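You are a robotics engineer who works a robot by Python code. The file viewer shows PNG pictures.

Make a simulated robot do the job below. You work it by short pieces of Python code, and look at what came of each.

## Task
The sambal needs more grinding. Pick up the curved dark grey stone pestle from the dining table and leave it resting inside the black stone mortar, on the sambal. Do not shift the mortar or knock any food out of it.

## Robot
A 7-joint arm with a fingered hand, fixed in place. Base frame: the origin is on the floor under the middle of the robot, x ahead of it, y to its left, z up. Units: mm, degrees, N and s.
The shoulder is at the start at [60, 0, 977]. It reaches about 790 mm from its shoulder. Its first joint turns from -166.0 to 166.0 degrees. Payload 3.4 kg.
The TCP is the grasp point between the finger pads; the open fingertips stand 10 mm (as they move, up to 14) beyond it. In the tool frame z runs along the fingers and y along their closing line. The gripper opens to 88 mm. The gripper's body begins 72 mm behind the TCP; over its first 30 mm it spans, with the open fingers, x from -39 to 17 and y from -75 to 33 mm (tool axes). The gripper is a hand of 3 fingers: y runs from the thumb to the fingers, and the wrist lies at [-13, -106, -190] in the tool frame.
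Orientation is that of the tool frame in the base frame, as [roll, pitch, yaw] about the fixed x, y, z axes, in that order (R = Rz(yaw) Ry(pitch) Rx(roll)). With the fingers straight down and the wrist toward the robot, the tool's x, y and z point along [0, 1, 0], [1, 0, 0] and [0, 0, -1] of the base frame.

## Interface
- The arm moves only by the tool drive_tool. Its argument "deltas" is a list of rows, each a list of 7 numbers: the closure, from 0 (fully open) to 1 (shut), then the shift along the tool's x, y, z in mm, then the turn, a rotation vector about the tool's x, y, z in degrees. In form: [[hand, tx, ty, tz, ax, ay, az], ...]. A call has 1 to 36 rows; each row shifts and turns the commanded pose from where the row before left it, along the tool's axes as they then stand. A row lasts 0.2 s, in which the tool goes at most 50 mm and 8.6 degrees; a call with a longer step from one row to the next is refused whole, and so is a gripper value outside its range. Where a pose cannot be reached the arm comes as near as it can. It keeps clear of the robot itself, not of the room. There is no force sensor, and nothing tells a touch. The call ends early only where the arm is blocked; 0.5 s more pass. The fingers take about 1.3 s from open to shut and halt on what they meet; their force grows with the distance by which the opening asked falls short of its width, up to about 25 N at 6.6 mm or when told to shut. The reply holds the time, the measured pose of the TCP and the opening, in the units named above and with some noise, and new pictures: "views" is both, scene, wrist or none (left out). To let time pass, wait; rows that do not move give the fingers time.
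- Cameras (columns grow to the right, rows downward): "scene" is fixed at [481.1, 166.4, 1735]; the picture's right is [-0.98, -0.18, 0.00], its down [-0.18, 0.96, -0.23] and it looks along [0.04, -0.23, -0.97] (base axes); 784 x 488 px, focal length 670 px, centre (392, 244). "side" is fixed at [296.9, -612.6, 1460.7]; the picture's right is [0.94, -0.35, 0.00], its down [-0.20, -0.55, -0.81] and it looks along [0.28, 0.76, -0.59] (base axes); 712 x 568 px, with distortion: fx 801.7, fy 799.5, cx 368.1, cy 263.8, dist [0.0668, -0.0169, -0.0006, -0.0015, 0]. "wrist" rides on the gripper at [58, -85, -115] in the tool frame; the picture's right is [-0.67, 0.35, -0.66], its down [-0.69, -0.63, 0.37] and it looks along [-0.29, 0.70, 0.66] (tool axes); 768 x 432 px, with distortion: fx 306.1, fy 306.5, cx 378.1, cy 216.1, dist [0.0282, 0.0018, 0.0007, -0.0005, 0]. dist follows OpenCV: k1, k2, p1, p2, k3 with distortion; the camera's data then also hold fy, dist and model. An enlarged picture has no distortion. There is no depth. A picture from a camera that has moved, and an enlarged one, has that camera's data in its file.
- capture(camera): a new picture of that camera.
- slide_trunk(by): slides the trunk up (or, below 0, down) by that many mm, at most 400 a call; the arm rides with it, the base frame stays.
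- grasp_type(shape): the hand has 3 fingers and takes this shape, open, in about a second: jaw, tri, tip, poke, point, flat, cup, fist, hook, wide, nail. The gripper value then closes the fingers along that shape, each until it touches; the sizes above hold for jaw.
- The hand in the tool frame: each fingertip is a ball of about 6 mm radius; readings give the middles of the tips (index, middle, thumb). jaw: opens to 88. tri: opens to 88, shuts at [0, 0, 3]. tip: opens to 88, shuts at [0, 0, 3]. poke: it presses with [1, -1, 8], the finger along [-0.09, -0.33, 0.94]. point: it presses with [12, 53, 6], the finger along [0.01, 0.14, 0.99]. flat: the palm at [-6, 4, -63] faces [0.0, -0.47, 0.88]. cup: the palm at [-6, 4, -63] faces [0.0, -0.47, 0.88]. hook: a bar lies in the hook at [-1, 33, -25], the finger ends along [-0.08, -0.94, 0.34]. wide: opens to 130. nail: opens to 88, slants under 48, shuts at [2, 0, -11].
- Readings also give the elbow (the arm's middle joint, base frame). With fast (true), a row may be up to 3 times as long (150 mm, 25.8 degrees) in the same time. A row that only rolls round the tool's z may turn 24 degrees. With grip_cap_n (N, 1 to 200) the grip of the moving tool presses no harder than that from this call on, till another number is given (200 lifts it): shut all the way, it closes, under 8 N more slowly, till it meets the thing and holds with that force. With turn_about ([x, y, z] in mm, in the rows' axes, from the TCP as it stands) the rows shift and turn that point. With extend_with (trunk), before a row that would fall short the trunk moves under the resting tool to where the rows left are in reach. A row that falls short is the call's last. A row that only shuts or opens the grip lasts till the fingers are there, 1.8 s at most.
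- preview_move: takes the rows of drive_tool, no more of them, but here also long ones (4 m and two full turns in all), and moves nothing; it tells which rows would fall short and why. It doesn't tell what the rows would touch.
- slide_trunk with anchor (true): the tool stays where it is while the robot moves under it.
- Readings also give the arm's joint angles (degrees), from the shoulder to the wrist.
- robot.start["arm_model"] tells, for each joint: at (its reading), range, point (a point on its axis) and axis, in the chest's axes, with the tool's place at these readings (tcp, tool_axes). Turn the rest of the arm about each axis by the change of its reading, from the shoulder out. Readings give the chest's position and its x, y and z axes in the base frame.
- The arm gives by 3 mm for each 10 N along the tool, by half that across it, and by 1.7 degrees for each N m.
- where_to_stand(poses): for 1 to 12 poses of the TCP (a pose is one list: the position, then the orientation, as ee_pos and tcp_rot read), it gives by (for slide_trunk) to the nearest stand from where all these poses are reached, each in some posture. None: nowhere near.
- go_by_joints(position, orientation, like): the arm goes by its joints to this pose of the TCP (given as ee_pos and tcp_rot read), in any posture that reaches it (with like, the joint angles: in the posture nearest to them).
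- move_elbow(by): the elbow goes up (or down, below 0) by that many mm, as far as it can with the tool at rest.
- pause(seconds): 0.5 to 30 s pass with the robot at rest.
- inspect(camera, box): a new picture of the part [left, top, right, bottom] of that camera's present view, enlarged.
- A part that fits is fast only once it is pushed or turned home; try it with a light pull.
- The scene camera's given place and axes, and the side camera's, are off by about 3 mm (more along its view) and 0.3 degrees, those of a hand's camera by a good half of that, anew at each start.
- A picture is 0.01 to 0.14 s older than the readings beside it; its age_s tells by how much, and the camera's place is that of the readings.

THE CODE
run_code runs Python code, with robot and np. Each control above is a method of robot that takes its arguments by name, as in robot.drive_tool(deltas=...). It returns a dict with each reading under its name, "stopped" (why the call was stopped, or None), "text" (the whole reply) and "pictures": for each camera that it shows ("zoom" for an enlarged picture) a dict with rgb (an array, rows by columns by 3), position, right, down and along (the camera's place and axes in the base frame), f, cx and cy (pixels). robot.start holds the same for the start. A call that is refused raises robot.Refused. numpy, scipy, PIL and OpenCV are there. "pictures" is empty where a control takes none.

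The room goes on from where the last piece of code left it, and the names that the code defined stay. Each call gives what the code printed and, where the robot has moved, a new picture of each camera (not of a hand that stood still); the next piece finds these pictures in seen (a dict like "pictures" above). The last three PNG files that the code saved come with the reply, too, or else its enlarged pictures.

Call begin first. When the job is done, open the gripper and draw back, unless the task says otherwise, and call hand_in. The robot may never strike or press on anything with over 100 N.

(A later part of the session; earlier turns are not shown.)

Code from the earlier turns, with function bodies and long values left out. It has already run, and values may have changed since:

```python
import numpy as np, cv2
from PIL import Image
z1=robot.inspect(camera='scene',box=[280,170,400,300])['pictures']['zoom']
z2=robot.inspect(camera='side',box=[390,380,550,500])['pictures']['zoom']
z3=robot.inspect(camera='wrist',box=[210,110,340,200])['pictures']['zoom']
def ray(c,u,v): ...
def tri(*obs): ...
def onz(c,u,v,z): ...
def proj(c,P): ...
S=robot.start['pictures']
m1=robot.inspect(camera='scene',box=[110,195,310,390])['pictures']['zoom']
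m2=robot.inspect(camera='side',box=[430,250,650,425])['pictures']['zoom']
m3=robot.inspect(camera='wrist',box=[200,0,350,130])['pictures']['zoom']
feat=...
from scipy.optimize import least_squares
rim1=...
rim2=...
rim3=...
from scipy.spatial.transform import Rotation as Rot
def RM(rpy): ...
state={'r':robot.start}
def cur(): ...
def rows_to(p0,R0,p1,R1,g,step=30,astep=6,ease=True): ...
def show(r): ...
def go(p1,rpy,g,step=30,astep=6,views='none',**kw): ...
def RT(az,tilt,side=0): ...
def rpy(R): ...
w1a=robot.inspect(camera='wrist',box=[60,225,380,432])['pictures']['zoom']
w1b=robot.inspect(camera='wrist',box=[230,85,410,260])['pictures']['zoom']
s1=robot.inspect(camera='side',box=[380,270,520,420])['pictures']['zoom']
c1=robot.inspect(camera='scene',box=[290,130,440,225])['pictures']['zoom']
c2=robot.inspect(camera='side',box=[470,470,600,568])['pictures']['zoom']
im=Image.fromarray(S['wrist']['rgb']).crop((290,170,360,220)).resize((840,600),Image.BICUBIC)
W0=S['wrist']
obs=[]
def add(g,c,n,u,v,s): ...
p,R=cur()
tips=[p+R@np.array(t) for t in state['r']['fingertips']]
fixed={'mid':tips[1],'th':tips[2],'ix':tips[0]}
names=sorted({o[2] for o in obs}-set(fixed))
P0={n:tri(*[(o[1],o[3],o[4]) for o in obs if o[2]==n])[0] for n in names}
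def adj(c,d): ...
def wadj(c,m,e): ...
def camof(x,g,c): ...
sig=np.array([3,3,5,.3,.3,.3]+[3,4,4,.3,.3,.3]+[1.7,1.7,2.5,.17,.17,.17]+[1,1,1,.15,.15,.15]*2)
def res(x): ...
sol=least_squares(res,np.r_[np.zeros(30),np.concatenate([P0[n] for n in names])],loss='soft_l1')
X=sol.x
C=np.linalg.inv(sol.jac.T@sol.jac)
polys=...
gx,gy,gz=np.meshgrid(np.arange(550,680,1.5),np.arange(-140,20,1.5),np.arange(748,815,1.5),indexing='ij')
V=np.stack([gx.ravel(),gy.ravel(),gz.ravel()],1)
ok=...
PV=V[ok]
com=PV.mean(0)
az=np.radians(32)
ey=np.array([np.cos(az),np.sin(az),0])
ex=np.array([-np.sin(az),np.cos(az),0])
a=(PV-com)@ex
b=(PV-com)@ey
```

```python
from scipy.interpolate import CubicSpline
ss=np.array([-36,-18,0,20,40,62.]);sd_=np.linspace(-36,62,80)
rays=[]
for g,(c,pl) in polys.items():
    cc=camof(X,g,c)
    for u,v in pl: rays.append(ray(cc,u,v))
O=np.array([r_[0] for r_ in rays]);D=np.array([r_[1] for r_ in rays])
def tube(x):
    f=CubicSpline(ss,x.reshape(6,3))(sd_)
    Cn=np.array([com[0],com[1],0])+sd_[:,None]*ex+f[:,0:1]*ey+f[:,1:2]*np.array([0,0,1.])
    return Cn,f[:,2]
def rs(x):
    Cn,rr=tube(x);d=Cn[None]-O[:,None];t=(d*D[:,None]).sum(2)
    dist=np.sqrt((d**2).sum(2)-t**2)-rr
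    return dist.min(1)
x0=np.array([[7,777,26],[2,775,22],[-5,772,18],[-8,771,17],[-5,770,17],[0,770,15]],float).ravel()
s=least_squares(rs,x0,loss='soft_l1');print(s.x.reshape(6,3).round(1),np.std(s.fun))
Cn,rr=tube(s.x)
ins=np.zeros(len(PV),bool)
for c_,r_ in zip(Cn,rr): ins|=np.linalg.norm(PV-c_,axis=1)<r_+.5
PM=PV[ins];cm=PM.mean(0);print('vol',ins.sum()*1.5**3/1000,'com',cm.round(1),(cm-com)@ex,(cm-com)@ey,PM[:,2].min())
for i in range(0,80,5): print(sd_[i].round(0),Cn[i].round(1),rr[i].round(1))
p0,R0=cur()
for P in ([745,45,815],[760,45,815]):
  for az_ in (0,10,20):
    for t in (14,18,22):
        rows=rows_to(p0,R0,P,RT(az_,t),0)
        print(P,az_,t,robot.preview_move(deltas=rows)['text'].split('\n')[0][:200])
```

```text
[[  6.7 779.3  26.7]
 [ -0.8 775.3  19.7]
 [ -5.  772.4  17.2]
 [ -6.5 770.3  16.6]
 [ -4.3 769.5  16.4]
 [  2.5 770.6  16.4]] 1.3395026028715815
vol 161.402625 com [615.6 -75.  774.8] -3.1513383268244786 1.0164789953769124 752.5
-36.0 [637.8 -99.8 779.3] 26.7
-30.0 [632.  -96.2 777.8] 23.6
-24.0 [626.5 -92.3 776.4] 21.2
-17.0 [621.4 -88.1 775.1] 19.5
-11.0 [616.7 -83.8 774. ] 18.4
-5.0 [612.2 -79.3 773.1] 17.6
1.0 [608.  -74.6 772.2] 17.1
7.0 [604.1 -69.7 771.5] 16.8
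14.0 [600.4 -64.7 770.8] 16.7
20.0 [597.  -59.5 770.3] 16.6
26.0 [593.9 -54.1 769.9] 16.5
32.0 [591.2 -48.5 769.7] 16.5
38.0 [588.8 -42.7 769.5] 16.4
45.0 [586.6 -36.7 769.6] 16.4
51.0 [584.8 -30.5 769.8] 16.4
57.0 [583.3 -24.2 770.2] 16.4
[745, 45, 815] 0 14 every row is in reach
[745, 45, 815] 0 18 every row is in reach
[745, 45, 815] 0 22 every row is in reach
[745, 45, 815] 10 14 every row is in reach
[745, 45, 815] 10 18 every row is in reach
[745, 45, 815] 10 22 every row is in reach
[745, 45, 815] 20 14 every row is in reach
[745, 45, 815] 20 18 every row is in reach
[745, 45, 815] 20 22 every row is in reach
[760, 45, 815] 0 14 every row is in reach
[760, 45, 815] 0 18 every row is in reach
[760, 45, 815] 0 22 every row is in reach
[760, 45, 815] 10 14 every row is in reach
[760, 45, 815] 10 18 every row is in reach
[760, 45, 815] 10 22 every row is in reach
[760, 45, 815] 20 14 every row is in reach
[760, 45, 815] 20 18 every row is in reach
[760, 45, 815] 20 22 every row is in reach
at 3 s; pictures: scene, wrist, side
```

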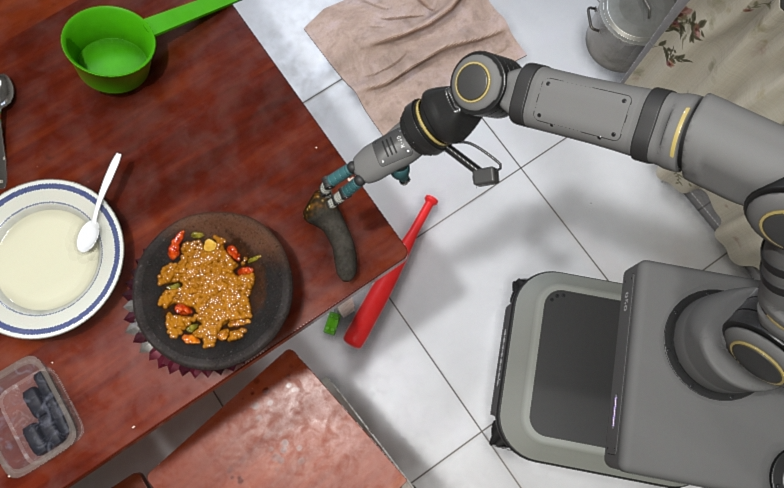

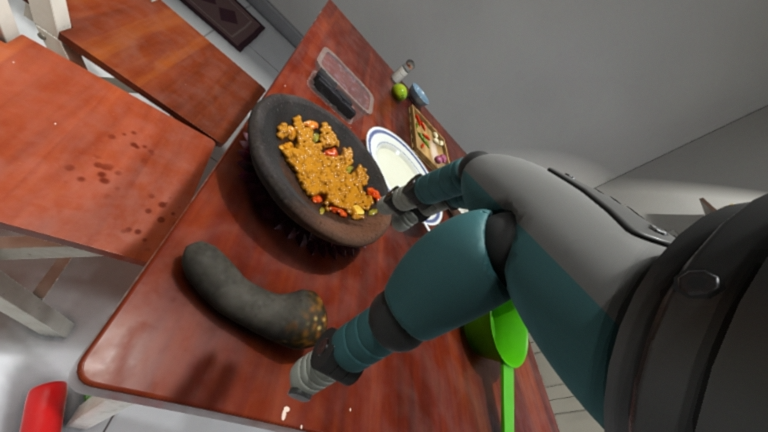

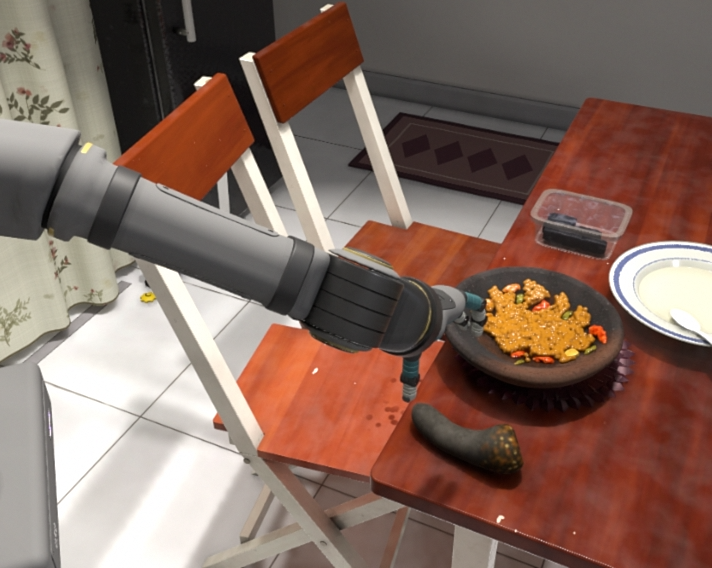

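```python
def ortho(c,z,x0=640,x1=880,y0=-70,y1=170,res=.4):
    xs=np.arange(x0,x1,res);ys=np.arange(y1,y0,-res);GX,GY=np.meshgrid(xs,ys)
    Z=z(GX,GY) if callable(z) else np.full_like(GX,z)
    uv=proj(c,np.stack([GX.ravel(),GY.ravel(),Z.ravel()],1)).astype(np.float32)
    return cv2.remap(c['rgb'],uv[:,0].reshape(GX.shape),uv[:,1].reshape(GX.shape),cv2.INTER_LINEAR)
cams=[camof(X,'sc',m1),camof(X,'sd',m2),camof(X,'w0',m3),camof(X,'w1',w1b)]
zs=np.arange(780,815,1.)
def nrm(im):
    g=im[...,0].astype(np.float32)*.7+im[...,1]*.3
    g=g.astype(np.float32)
    return cv2.GaussianBlur(g,(0,0),1.5)-cv2.GaussianBlur(g,(0,0),8)
sc=[]
for z in zs:
    I=[nrm(ortho(c,z)) for c in cams];t=0
    B=lambda a:cv2.GaussianBlur(a,(0,0),18)
    for i,j in ((0,1),(0,2),(1,2),(1,3),(0,3)):
        t=t+B(I[i]*I[j])/np.sqrt(B(I[i]**2)*B(I[j]**2)+1e-3)
    sc.append(t/5)
sc=np.array(sc);H=zs[sc.argmax(0)];Q=sc.max(0)
print('x  ',list(range(710,831,15)))
for y in range(125,-26,-15):
    print(y,[(int(H[int((170-y)/.4),int((x-640)/.4)]),round(float(Q[int((170-y)/.4),int((x-640)/.4)]),1)) for x in range(710,831,15)])
top=ortho(cams[0],798).copy()
def px(P): return (int((P[0]-640)/.4),int((170-P[1])/.4))
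G=np.array([610,-76.5,772.])
def overlay(T,daz):
    im=top.copy();m=np.zeros(im.shape[:2],np.uint8);Rz=Rot.from_euler('z',daz,degrees=True).as_matrix()
    for c_,r_ in zip(Cn,rr): cv2.circle(m,px(T+Rz@(c_-G)),int(r_/.4),1,-1)
    cs,_=cv2.findContours(m,cv2.RETR_EXTERNAL,cv2.CHAIN_APPROX_NONE);cv2.drawContours(im,cs,-1,(0,255,255),2)
    cv2.circle(im,px(T),4,(0,0,255),-1);cv2.circle(im,px([757,50]),4,(255,255,255),-1);return im
Image.fromarray(np.hstack([overlay(np.array([752,42,0.]),-30),overlay(np.array([757,35,0.]),-15)])).save('a.png')
```

```text
x   [710, 725, 740, 755, 770, 785, 800, 815, 830]
125 [(811, 0.5), (806, 0.6), (809, 0.6), (807, 0.5), (808, 0.7), (809, 0.7), (813, 0.7), (812, 0.5), (814, 0.2)]
110 [(810, 0.5), (806, 0.5), (805, 0.7), (804, 0.4), (803, 0.6), (804, 0.6), (810, 0.6), (810, 0.7), (809, 0.3)]
95 [(802, 0.5), (798, 0.7), (800, 0.7), (801, 0.6), (800, 0.7), (799, 0.6), (802, 0.7), (808, 0.6), (813, 0.7)]
80 [(801, 0.6), (799, 0.6), (800, 0.6), (799, 0.5), (798, 0.6), (798, 0.6), (802, 0.7), (808, 0.5), (812, 0.7)]
65 [(801, 0.7), (800, 0.6), (799, 0.5), (797, 0.6), (797, 0.7), (799, 0.6), (801, 0.6), (805, 0.5), (808, 0.7)]
50 [(798, 0.7), (798, 0.6), (798, 0.6), (798, 0.6), (797, 0.6), (799, 0.5), (800, 0.7), (801, 0.7), (810, 0.6)]
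35 [(799, 0.6), (798, 0.6), (798, 0.7), (798, 0.7), (797, 0.5), (798, 0.5), (801, 0.6), (805, 0.4), (810, 0.7)]
20 [(799, 0.6), (798, 0.5), (798, 0.6), (798, 0.5), (798, 0.6), (800, 0.5), (802, 0.6), (805, 0.6), (808, 0.6)]
5 [(799, 0.6), (800, 0.5), (799, 0.6), (800, 0.6), (800, 0.4), (802, 0.5), (803, 0.4), (810, 0.4), (814, 0.5)]
-10 [(803, 0.5), (800, 0.6), (800, 0.7), (801, 0.7), (805, 0.4), (805, 0.5), (809, 0.5), (810, 0.6), (814, 0.2)]
-25 [(805, 0.5), (802, 0.5), (802, 0.7), (804, 0.6), (806, 0.6), (806, 0.5), (812, 0.6), (814, 0.3), (814, 0.1)]
at 3 s; pictures: a.png
```

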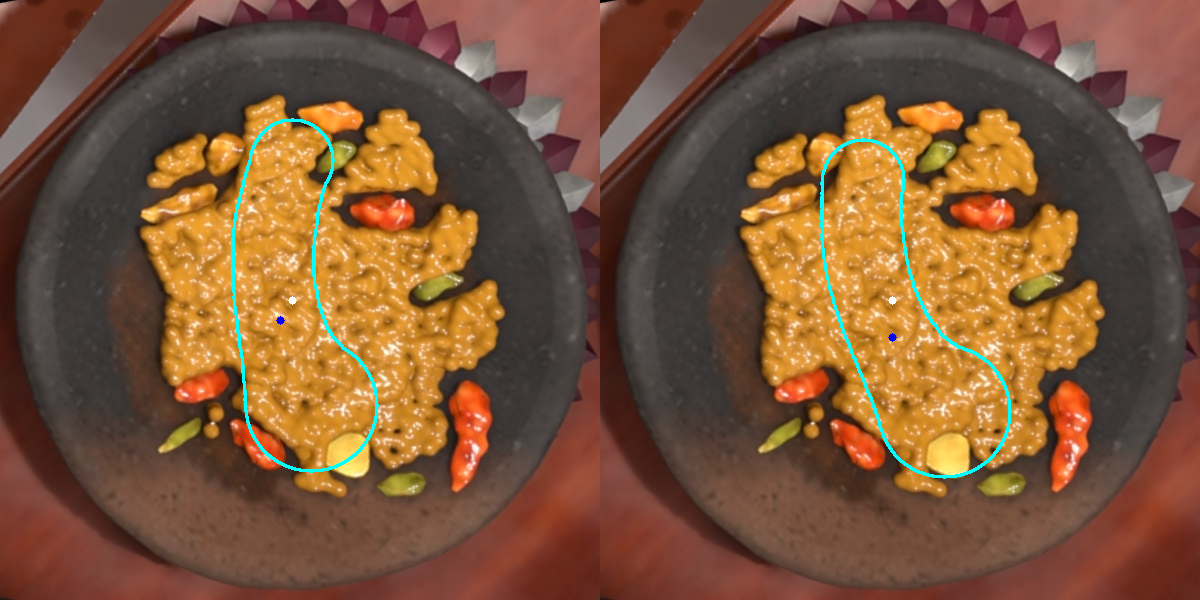

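```python
RG=RT(39,12)
G=np.array([609.5,-76.0,771.5])
r=go(G+[0,0,70],RG,0.3,step=25)
p0,R0=cur()
print('tips',[(p0+R0@np.array(t)).round(1) for t in r['fingertips']])
for P in ([755,42,820],[755,42,880]):
  for az_ in (10,17):
    for t in (10,12,14):
        print(P,az_,t,robot.preview_move(deltas=rows_to(p0,R0,P,RT(az_,t),0.3))['text'].split('\n')[0][:250])
```

```text
{'stopped': None, 'time_s': 5.0, 'ee_pos': [609.4, -75.1, 841.6], 'tcp_rot': [168.0, -0.3, 129.3], 'opening': 64.6, 'fingertips': [[4.8, 35.7, 4.0], [-8.4, 37.2, 2.4], [0.5, -37.4, 2.8]], 'joint angles': [32.7, 43.5, 16.1, 80.4, 49.4, 43.0, -95.5], 'elbow': [235.0, -103.0, 1144.8]}
tips [array([634. , -48.8, 845.1]), array([643.3, -58.3, 846.9]), array([581.2, -97.5, 831.1])]
[755, 42, 820] 10 10 every row is in reach
[755, 42, 820] 10 12 every row is in reach
[755, 42, 820] 10 14 every row is in reach
[755, 42, 820] 17 10 every row is in reach
[755, 42, 820] 17 12 every row is in reach
[755, 42, 820] 17 14 every row is in reach
[755, 42, 880] 10 10 every row is in reach
[755, 42, 880] 10 12 every row is in reach
[755, 42, 880] 10 14 every row is in reach
[755, 42, 880] 17 10 every row is in reach
[755, 42, 880] 17 12 every row is in reach
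[755, 42, 880] 17 14 every row is in reach
at 5 s; pictures: scene, wrist, side
```

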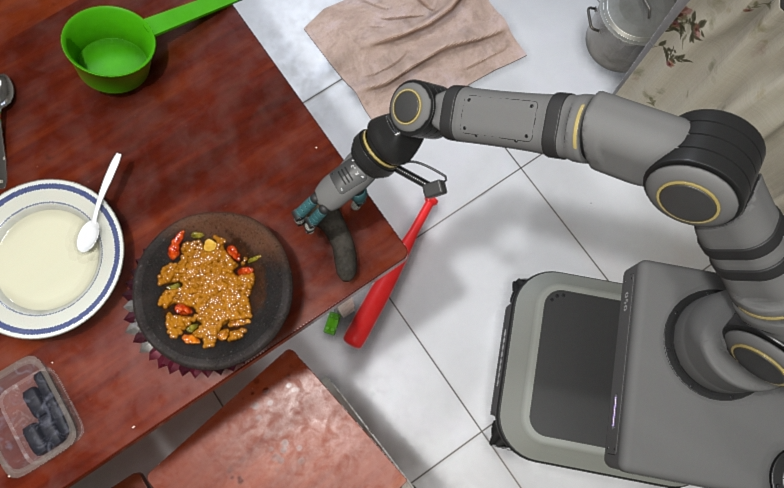

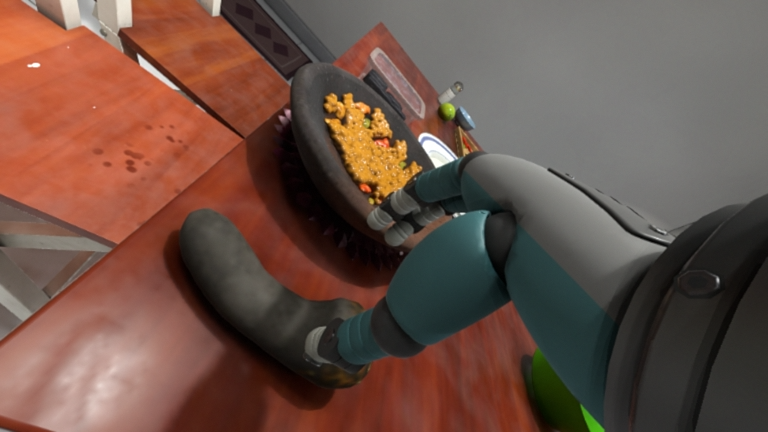

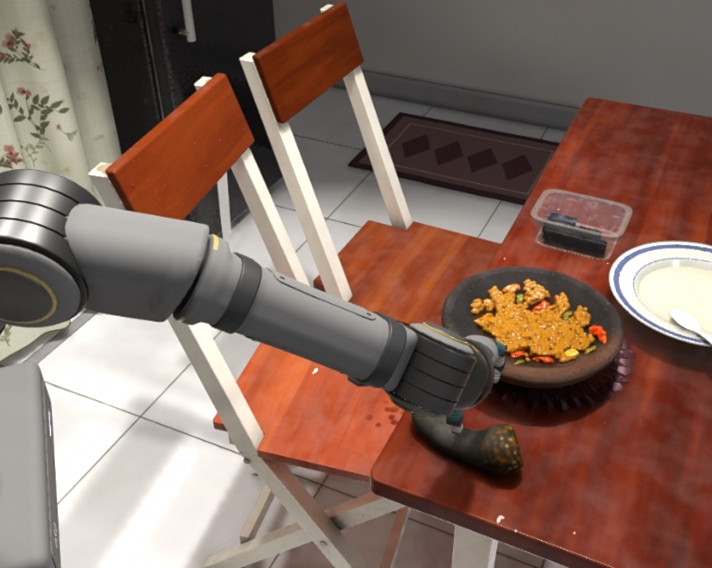

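```python
RG=RT(39,10)
r=go(G+[0,0,30],RG,0.35,step=15,views='wrist')
def ov(c,Cc,rr_,extra=(),name='a.png',scale=1):
    im=cv2.resize(c['rgb'],None,fx=scale,fy=scale,interpolation=cv2.INTER_CUBIC);m=np.zeros(im.shape[:2],np.uint8)
    sp=np.random.default_rng(0).normal(size=(400,3));sp/=np.linalg.norm(sp,axis=1)[:,None]
    for c_,r_ in zip(Cc,rr_):
        uv=(proj(c,c_+r_*sp)*scale).astype(np.int32);cv2.fillConvexPoly(m,cv2.convexHull(uv),1)
    cs,_=cv2.findContours(m,cv2.RETR_EXTERNAL,cv2.CHAIN_APPROX_NONE);cv2.drawContours(im,cs,-1,(0,255,255),1)
    for P in extra: cv2.circle(im,tuple(int(a) for a in proj(c,P)[0]*scale),3,(255,0,255),-1)
    Image.fromarray(im).save(name)
p0,R0=cur();tp=[(p0+R0@np.array(t)).round(1) for t in r['fingertips']];print(tp)
ov(camof(X,'w',r['pictures']['wrist']),Cn,rr,tp+[p0],scale=1.6)
z=robot.inspect(camera='side',box=[390,380,550,500])['pictures']['zoom']
ov(camof(X,'sd',z),Cn,rr,tp+[p0],'b.png')
```

```text
{'stopped': None, 'time_s': 6.4, 'ee_pos': [610.8, -76.0, 802.0], 'tcp_rot': [169.6, 0.2, 129.0], 'opening': 57.5, 'fingertips': [[5.4, 35.3, 4.4], [-8.9, 34.0, 3.5], [1.0, -33.8, 2.1]], 'joint angles': [32.1, 48.0, 16.3, 80.2, 49.4, 39.3, -98.3], 'elbow': [247.9, -108.4, 1126.4]}
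[array([635. , -49.4, 804. ]), array([642.9, -61.5, 804.7]), array([584.6, -95.9, 793.8])]
at 6 s; pictures: scene, wrist, side, a.png, b.png
```

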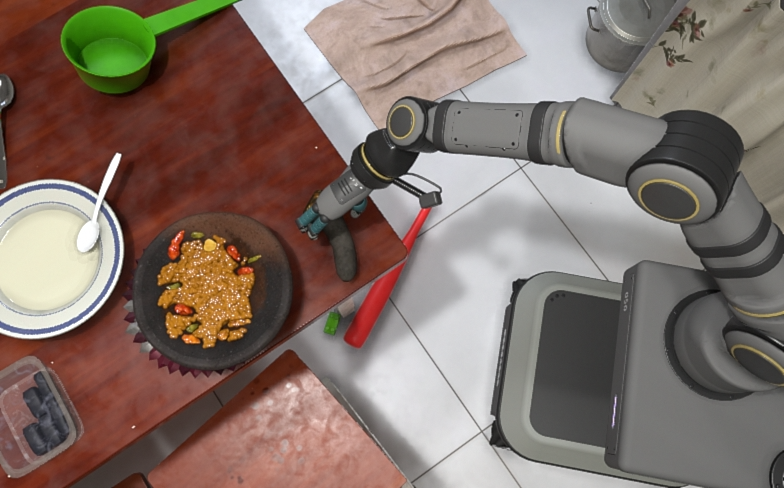

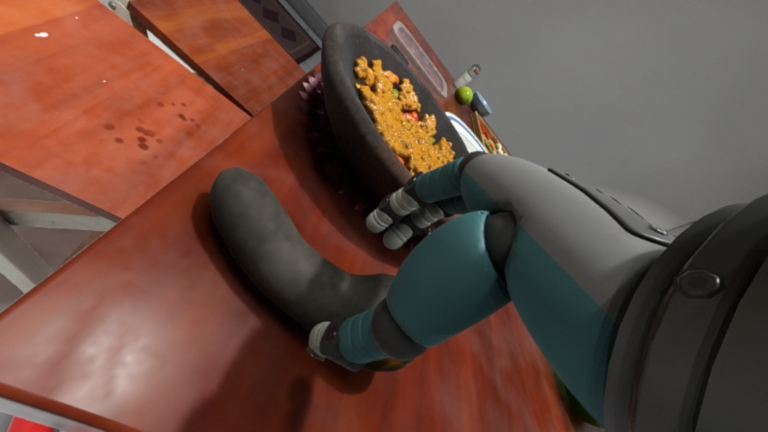

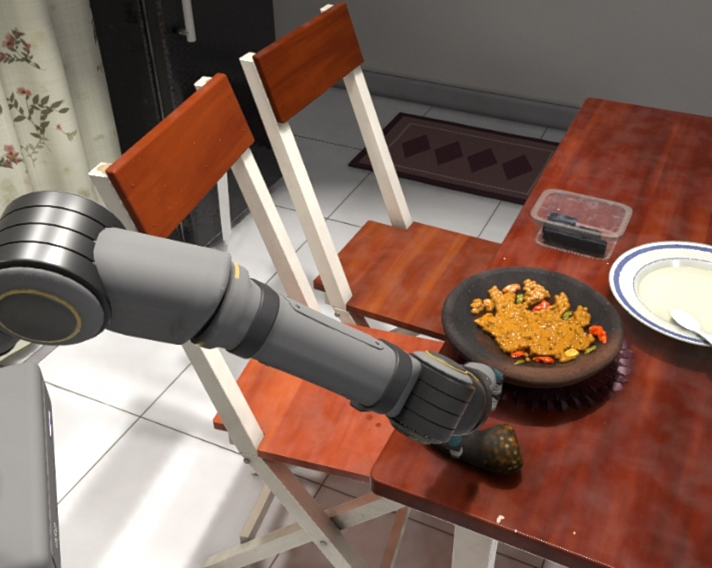

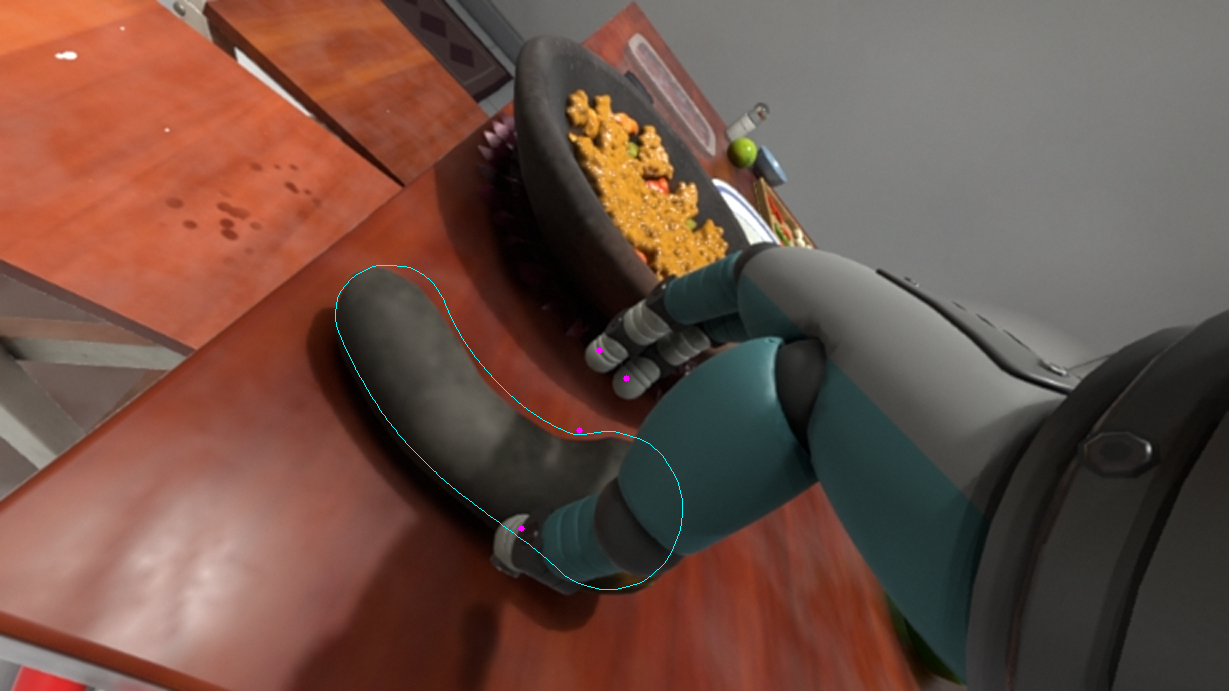

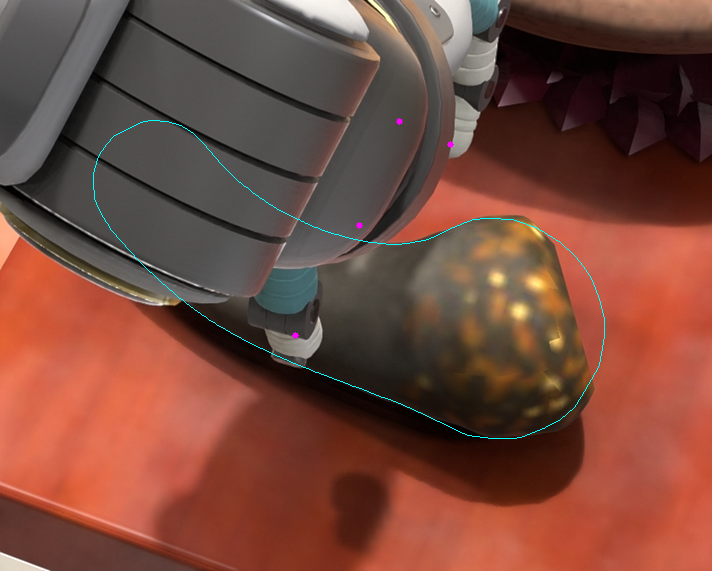

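```python
r=go([609.0,-75.5,770.8],RG,0.35,step=8,views='wrist')
p0,R0=cur();tp=[(p0+R0@np.array(t)).round(1) for t in r['fingertips']];print(tp)
zz=robot.inspect(camera='wrist',box=[220,110,480,390])['pictures']['zoom']
z=robot.inspect(camera='side',box=[390,380,550,500])['pictures']['zoom']
```

```text
{'stopped': None, 'time_s': 8.0, 'ee_pos': [608.3, -73.6, 771.3], 'tcp_rot': [170.1, 0.0, 129.0], 'opening': 57.7, 'fingertips': [[5.4, 35.3, 4.4], [-8.9, 34.0, 3.5], [1.0, -33.8, 2.1]], 'joint angles': [32.7, 52.0, 17.2, 79.9, 50.0, 37.0, -101.4], 'elbow': [254.7, -111.3, 1107.3]}
[array([632.5, -47. , 773. ]), array([640.4, -59.1, 773.7]), array([582.1, -93.5, 763.4])]
at 8 s; pictures: scene, wrist, side, 102_zoom.png, 103_zoom.png
```

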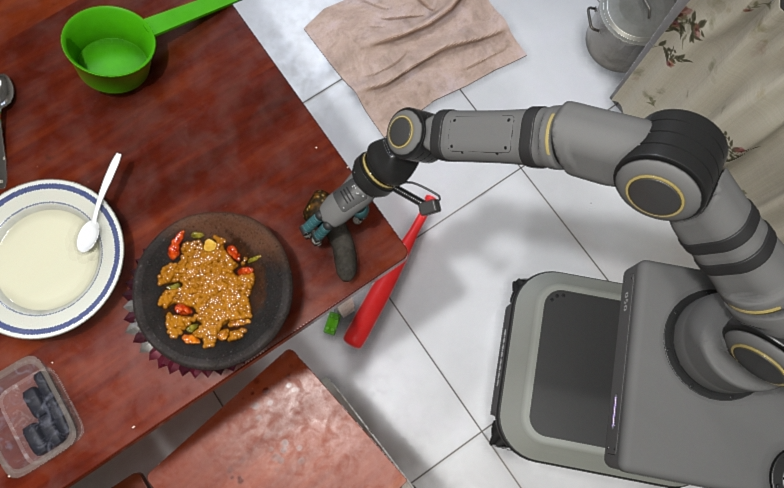

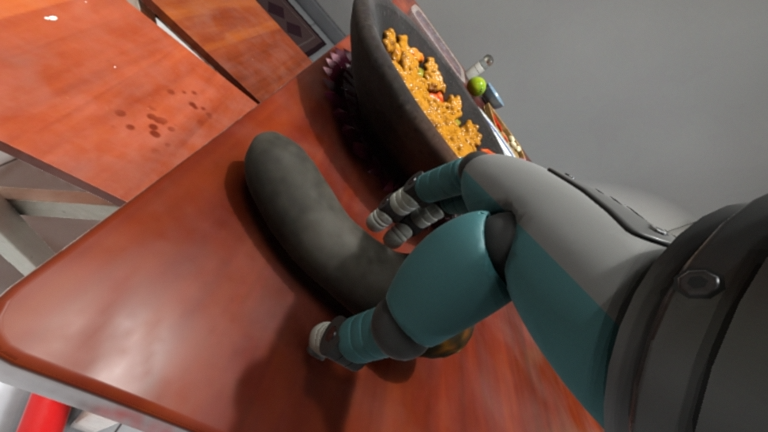

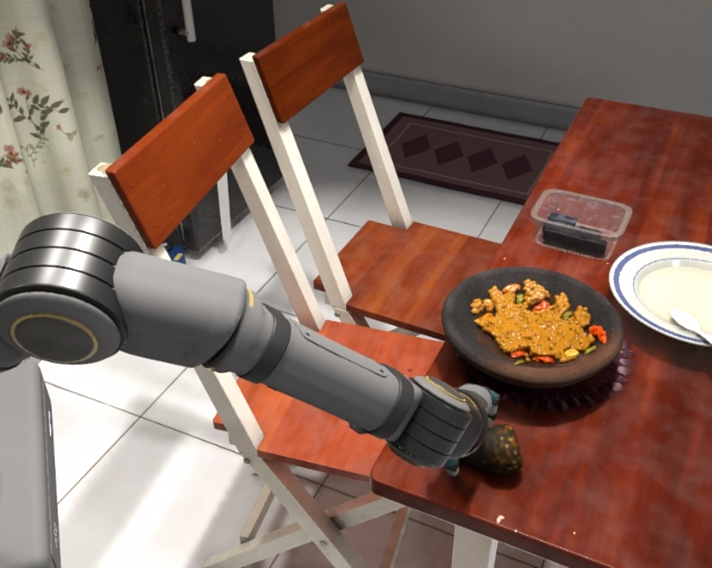

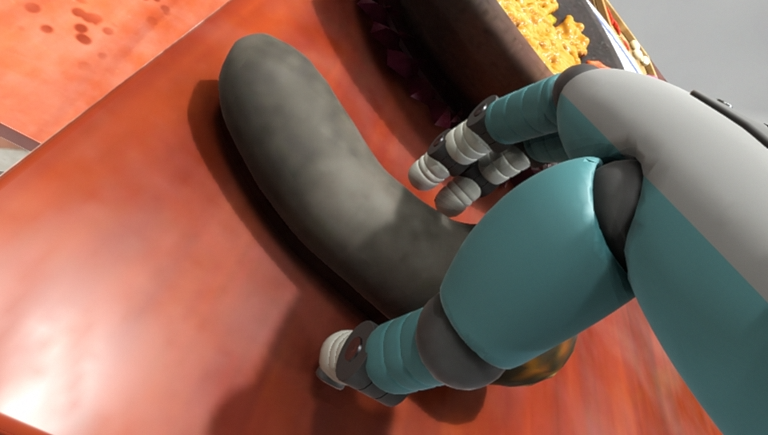

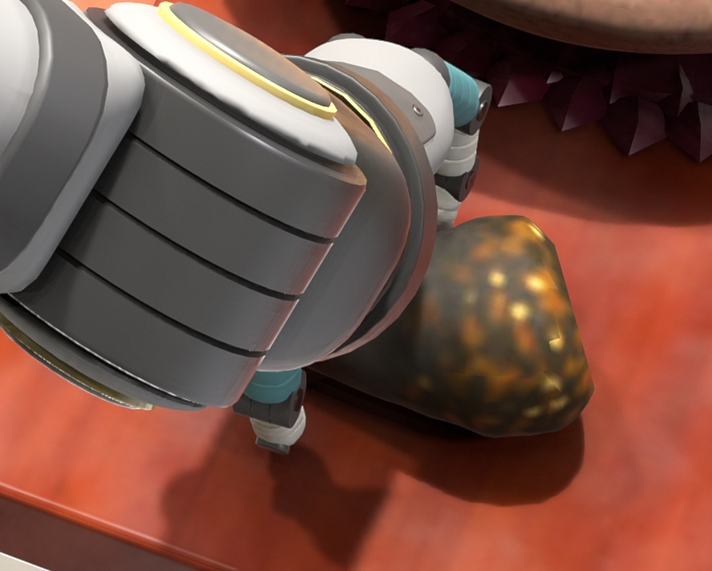

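```python
rows=[[0.35,-2,0,0,0,0,0],[0.35,0,0,0,0,0,0]]+[[g,0,0,0,0,0,0] for g in (0.42,0.49,0.55,0.6,0.66,0.75,1,1)]
r=robot.drive_tool(deltas=rows,views='wrist');show(r)
pg,Rg=cur()
zg=robot.inspect(camera='wrist',box=[220,110,480,390])['pictures']['zoom']
z=robot.inspect(camera='side',box=[390,380,550,500])['pictures']['zoom']
```

```text
{'stopped': None, 'time_s': 12.1, 'ee_pos': [610.6, -76.7, 769.4], 'tcp_rot': [170.2, -0.1, 129.0], 'opening': 29.9, 'fingertips': [[5.3, 22.6, 2.8], [-9.2, 23.7, 2.9], [1.0, -19.9, 2.7]], 'joint angles': [32.6, 52.5, 16.9, 79.1, 49.8, 37.4, -101.1], 'elbow': [254.0, -114.2, 1109.2]}
at 12 s; pictures: scene, wrist, side, 106_zoom.png, 107_zoom.png
```

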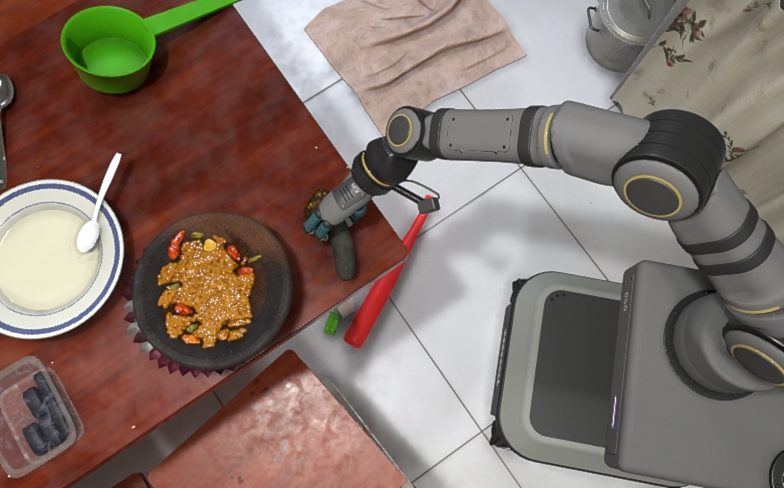

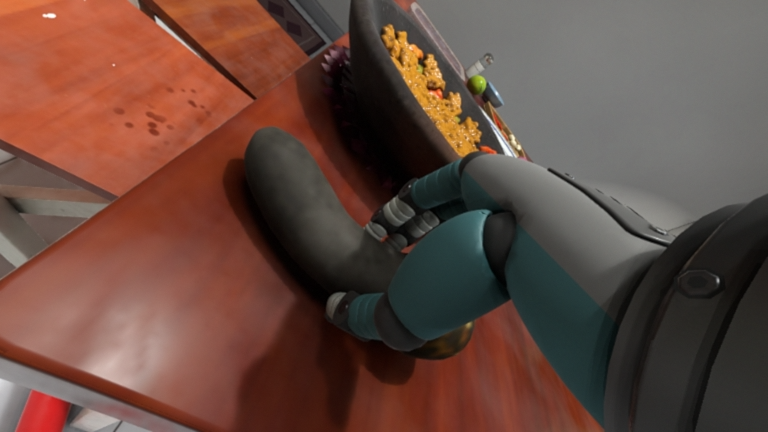

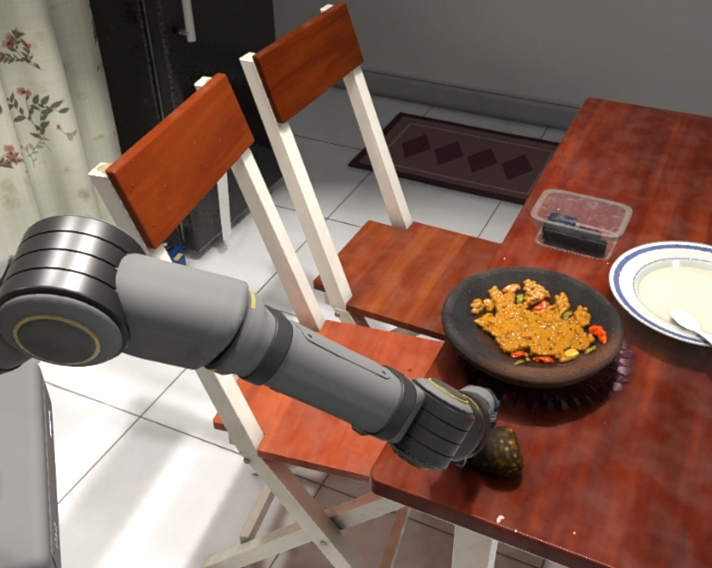

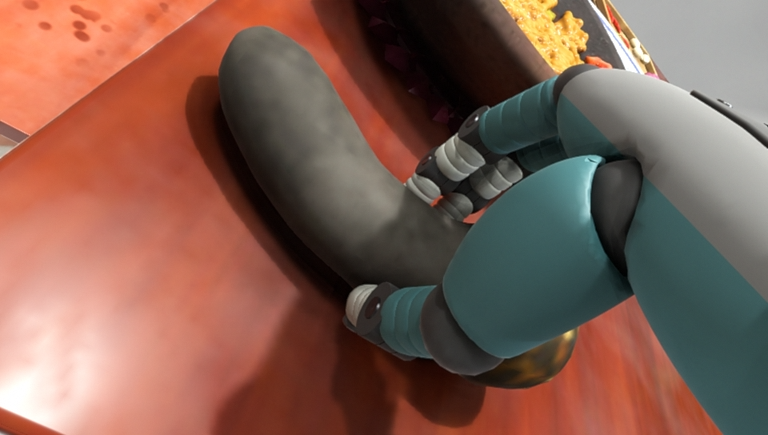

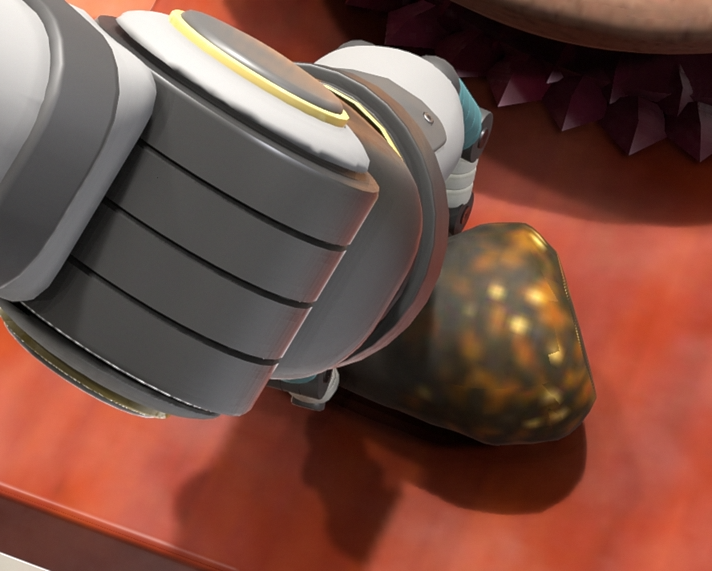

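```python
p0,R0=cur()
r=go(p0+[0,0,20],R0,1,step=5,views='wrist')
zl=robot.inspect(camera='wrist',box=[220,110,480,390])['pictures']['zoom']
z=robot.inspect(camera='side',box=[390,380,550,500])['pictures']['zoom']
```

```text
{'stopped': None, 'time_s': 13.7, 'ee_pos': [610.0, -78.5, 791.9], 'tcp_rot': [170.2, 0.0, 129.0], 'opening': 29.9, 'fingertips': [[5.3, 22.6, 2.8], [-9.2, 23.7, 2.9], [1.0, -19.9, 2.7]], 'joint angles': [32.2, 49.5, 16.4, 79.5, 48.8, 38.9, -98.5], 'elbow': [250.6, -105.4, 1121.3]}
at 14 s; pictures: scene, wrist, side, 110_zoom.png, 111_zoom.png
```

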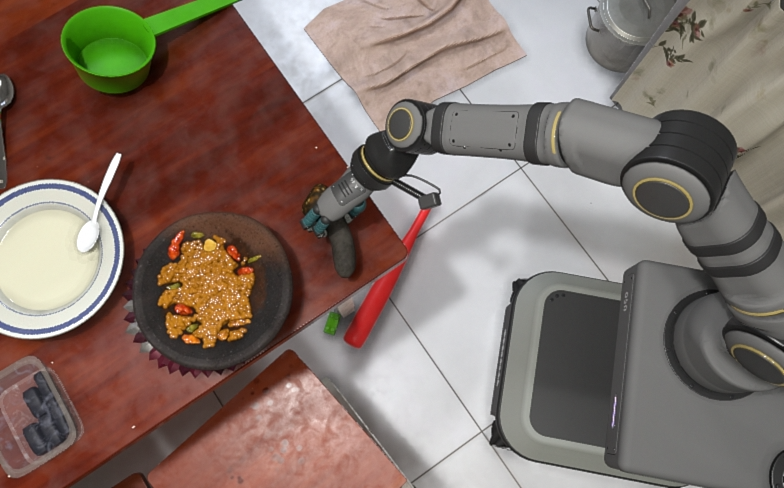

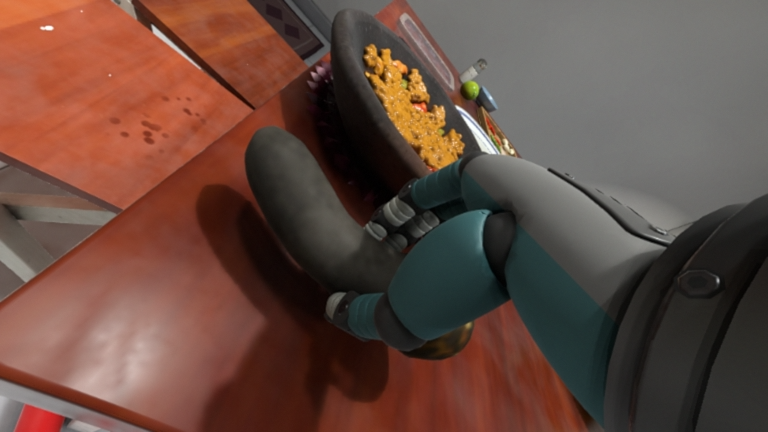

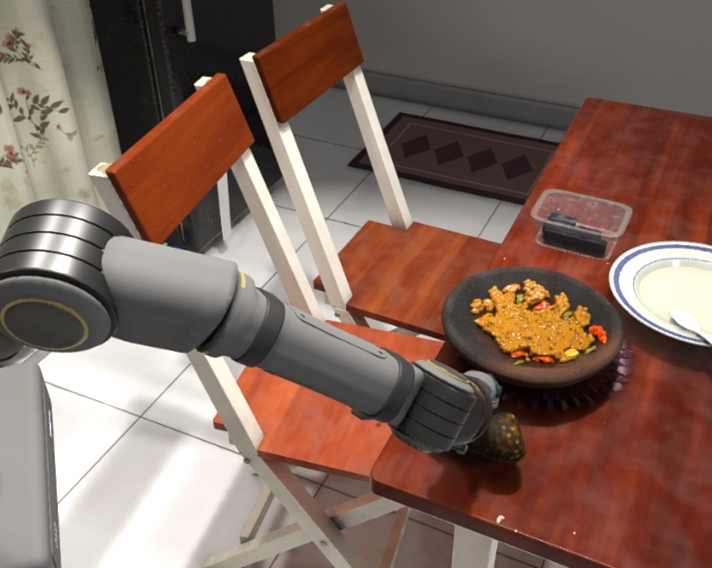

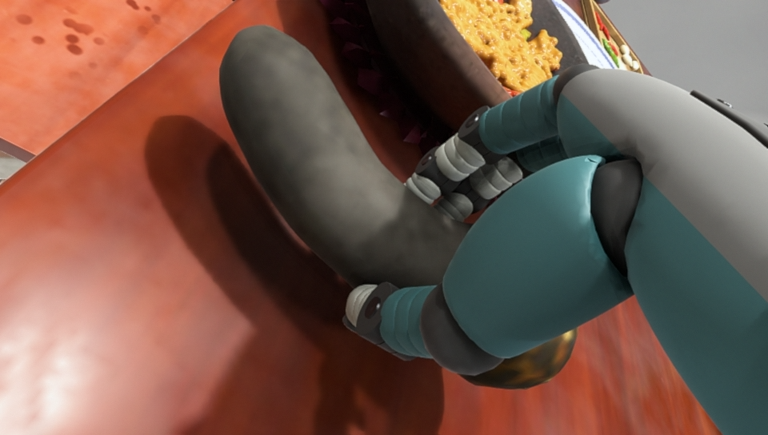

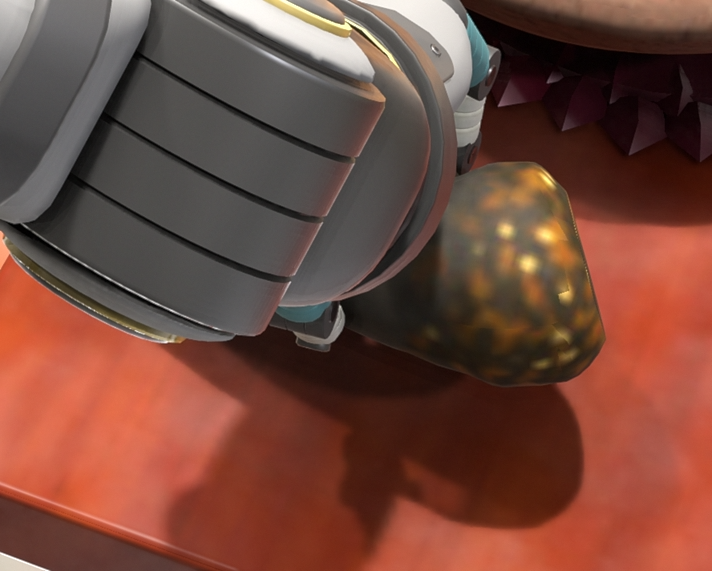

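```python
p0,R0=cur()
r=go([610,-77,875],R0,1,step=15)
RP=RT(17,11)
p0,R0=cur()
rows=rows_to(p0,R0,[755,43,870],RP,1,step=18,astep=3)
print(robot.preview_move(deltas=rows)['text'])
assert r['opening']>27
r=robot.drive_tool(deltas=rows,views='wrist');show(r)
zl=robot.inspect(camera='wrist',box=[220,110,480,390])['pictures']['zoom']
```

```text
{'stopped': None, 'time_s': 15.9, 'ee_pos': [609.4, -75.9, 874.0], 'tcp_rot': [170.2, -0.1, 129.0], 'opening': 29.7, 'fingertips': [[5.3, 22.6, 2.8], [-9.2, 23.7, 2.9], [-0.3, -19.9, 2.2]], 'joint angles': [30.4, 40.0, 14.0, 78.3, 44.8, 46.1, -87.8], 'elbow': [230.3, -91.0, 1154.5]}
every row is in reach
fingertips at the last pose, as now bent (base frame): [[775.0, 54.0, 872.0], [781.0, 41.0, 872.0], [737.0, 37.0, 865.0]]
{'stopped': None, 'time_s': 19.0, 'ee_pos': [756.4, 43.3, 870.8], 'tcp_rot': [168.8, -0.2, 106.8], 'opening': 29.2, 'fingertips': [[5.3, 22.6, 2.8], [-9.2, 23.7, 2.9], [-0.3, -19.9, 2.2]], 'joint angles': [-1.3, 66.1, -7.5, 33.1, 31.8, 37.2, -33.6], 'elbow': [312.1, 3.9, 1051.7]}
at 19 s; pictures: scene, wrist, side, 116_zoom.png
```

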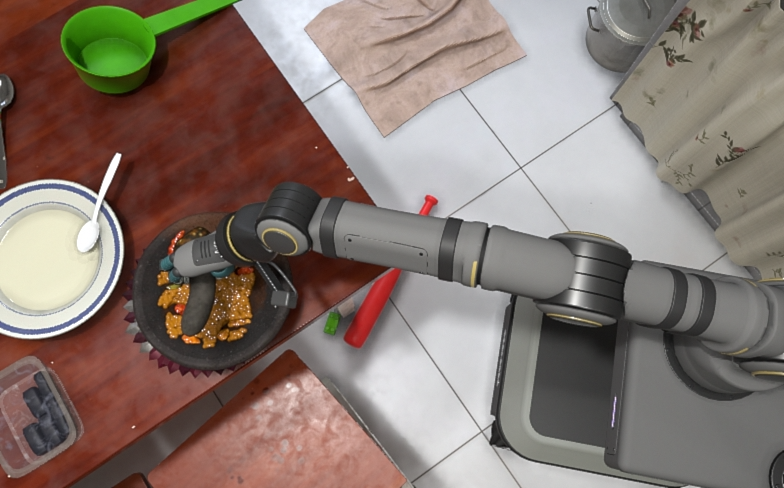

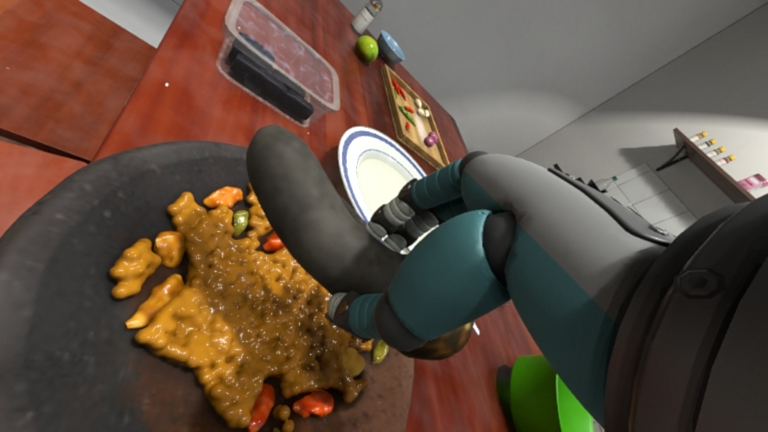

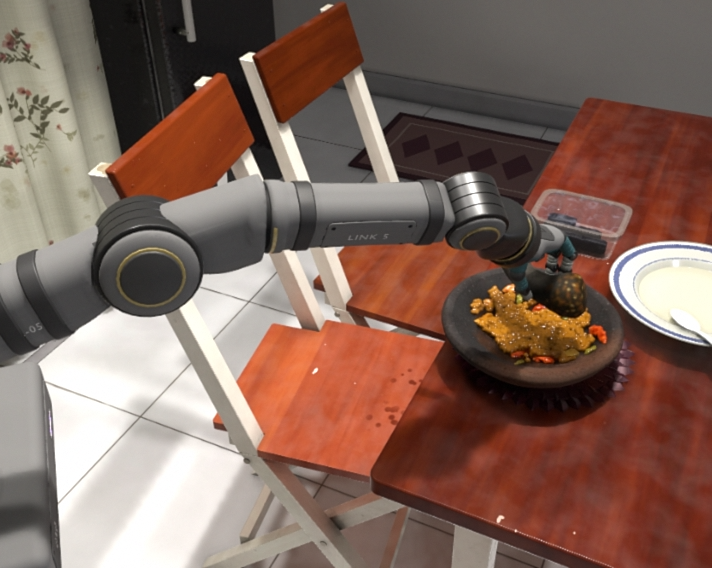

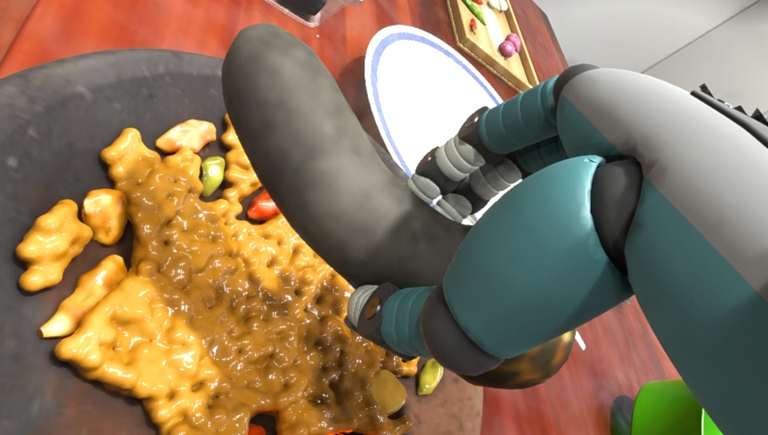

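```python
r=go([755,43,831],RP,1,step=8,views='wrist')
za=robot.inspect(camera='wrist',box=[180,90,480,390])['pictures']['zoom']
zb=robot.inspect(camera='side',box=[470,260,620,380])['pictures']['zoom']
zc=robot.inspect(camera='scene',box=[110,195,310,390])['pictures']['zoom']
```

```text
{'stopped': None, 'time_s': 20.8, 'ee_pos': [755.0, 42.6, 831.1], 'tcp_rot': [169.0, 0.4, 106.8], 'opening': 29.2, 'fingertips': [[5.3, 22.6, 2.8], [-9.2, 23.7, 2.9], [-0.3, -19.9, 2.2]], 'joint angles': [-0.7, 67.7, -5.1, 37.4, 32.7, 31.6, -37.6], 'elbow': [308.9, 0.5, 1044.9]}
at 21 s; pictures: scene, wrist, side, 119_zoom.png, 120_zoom.png, 121_zoom.png
```

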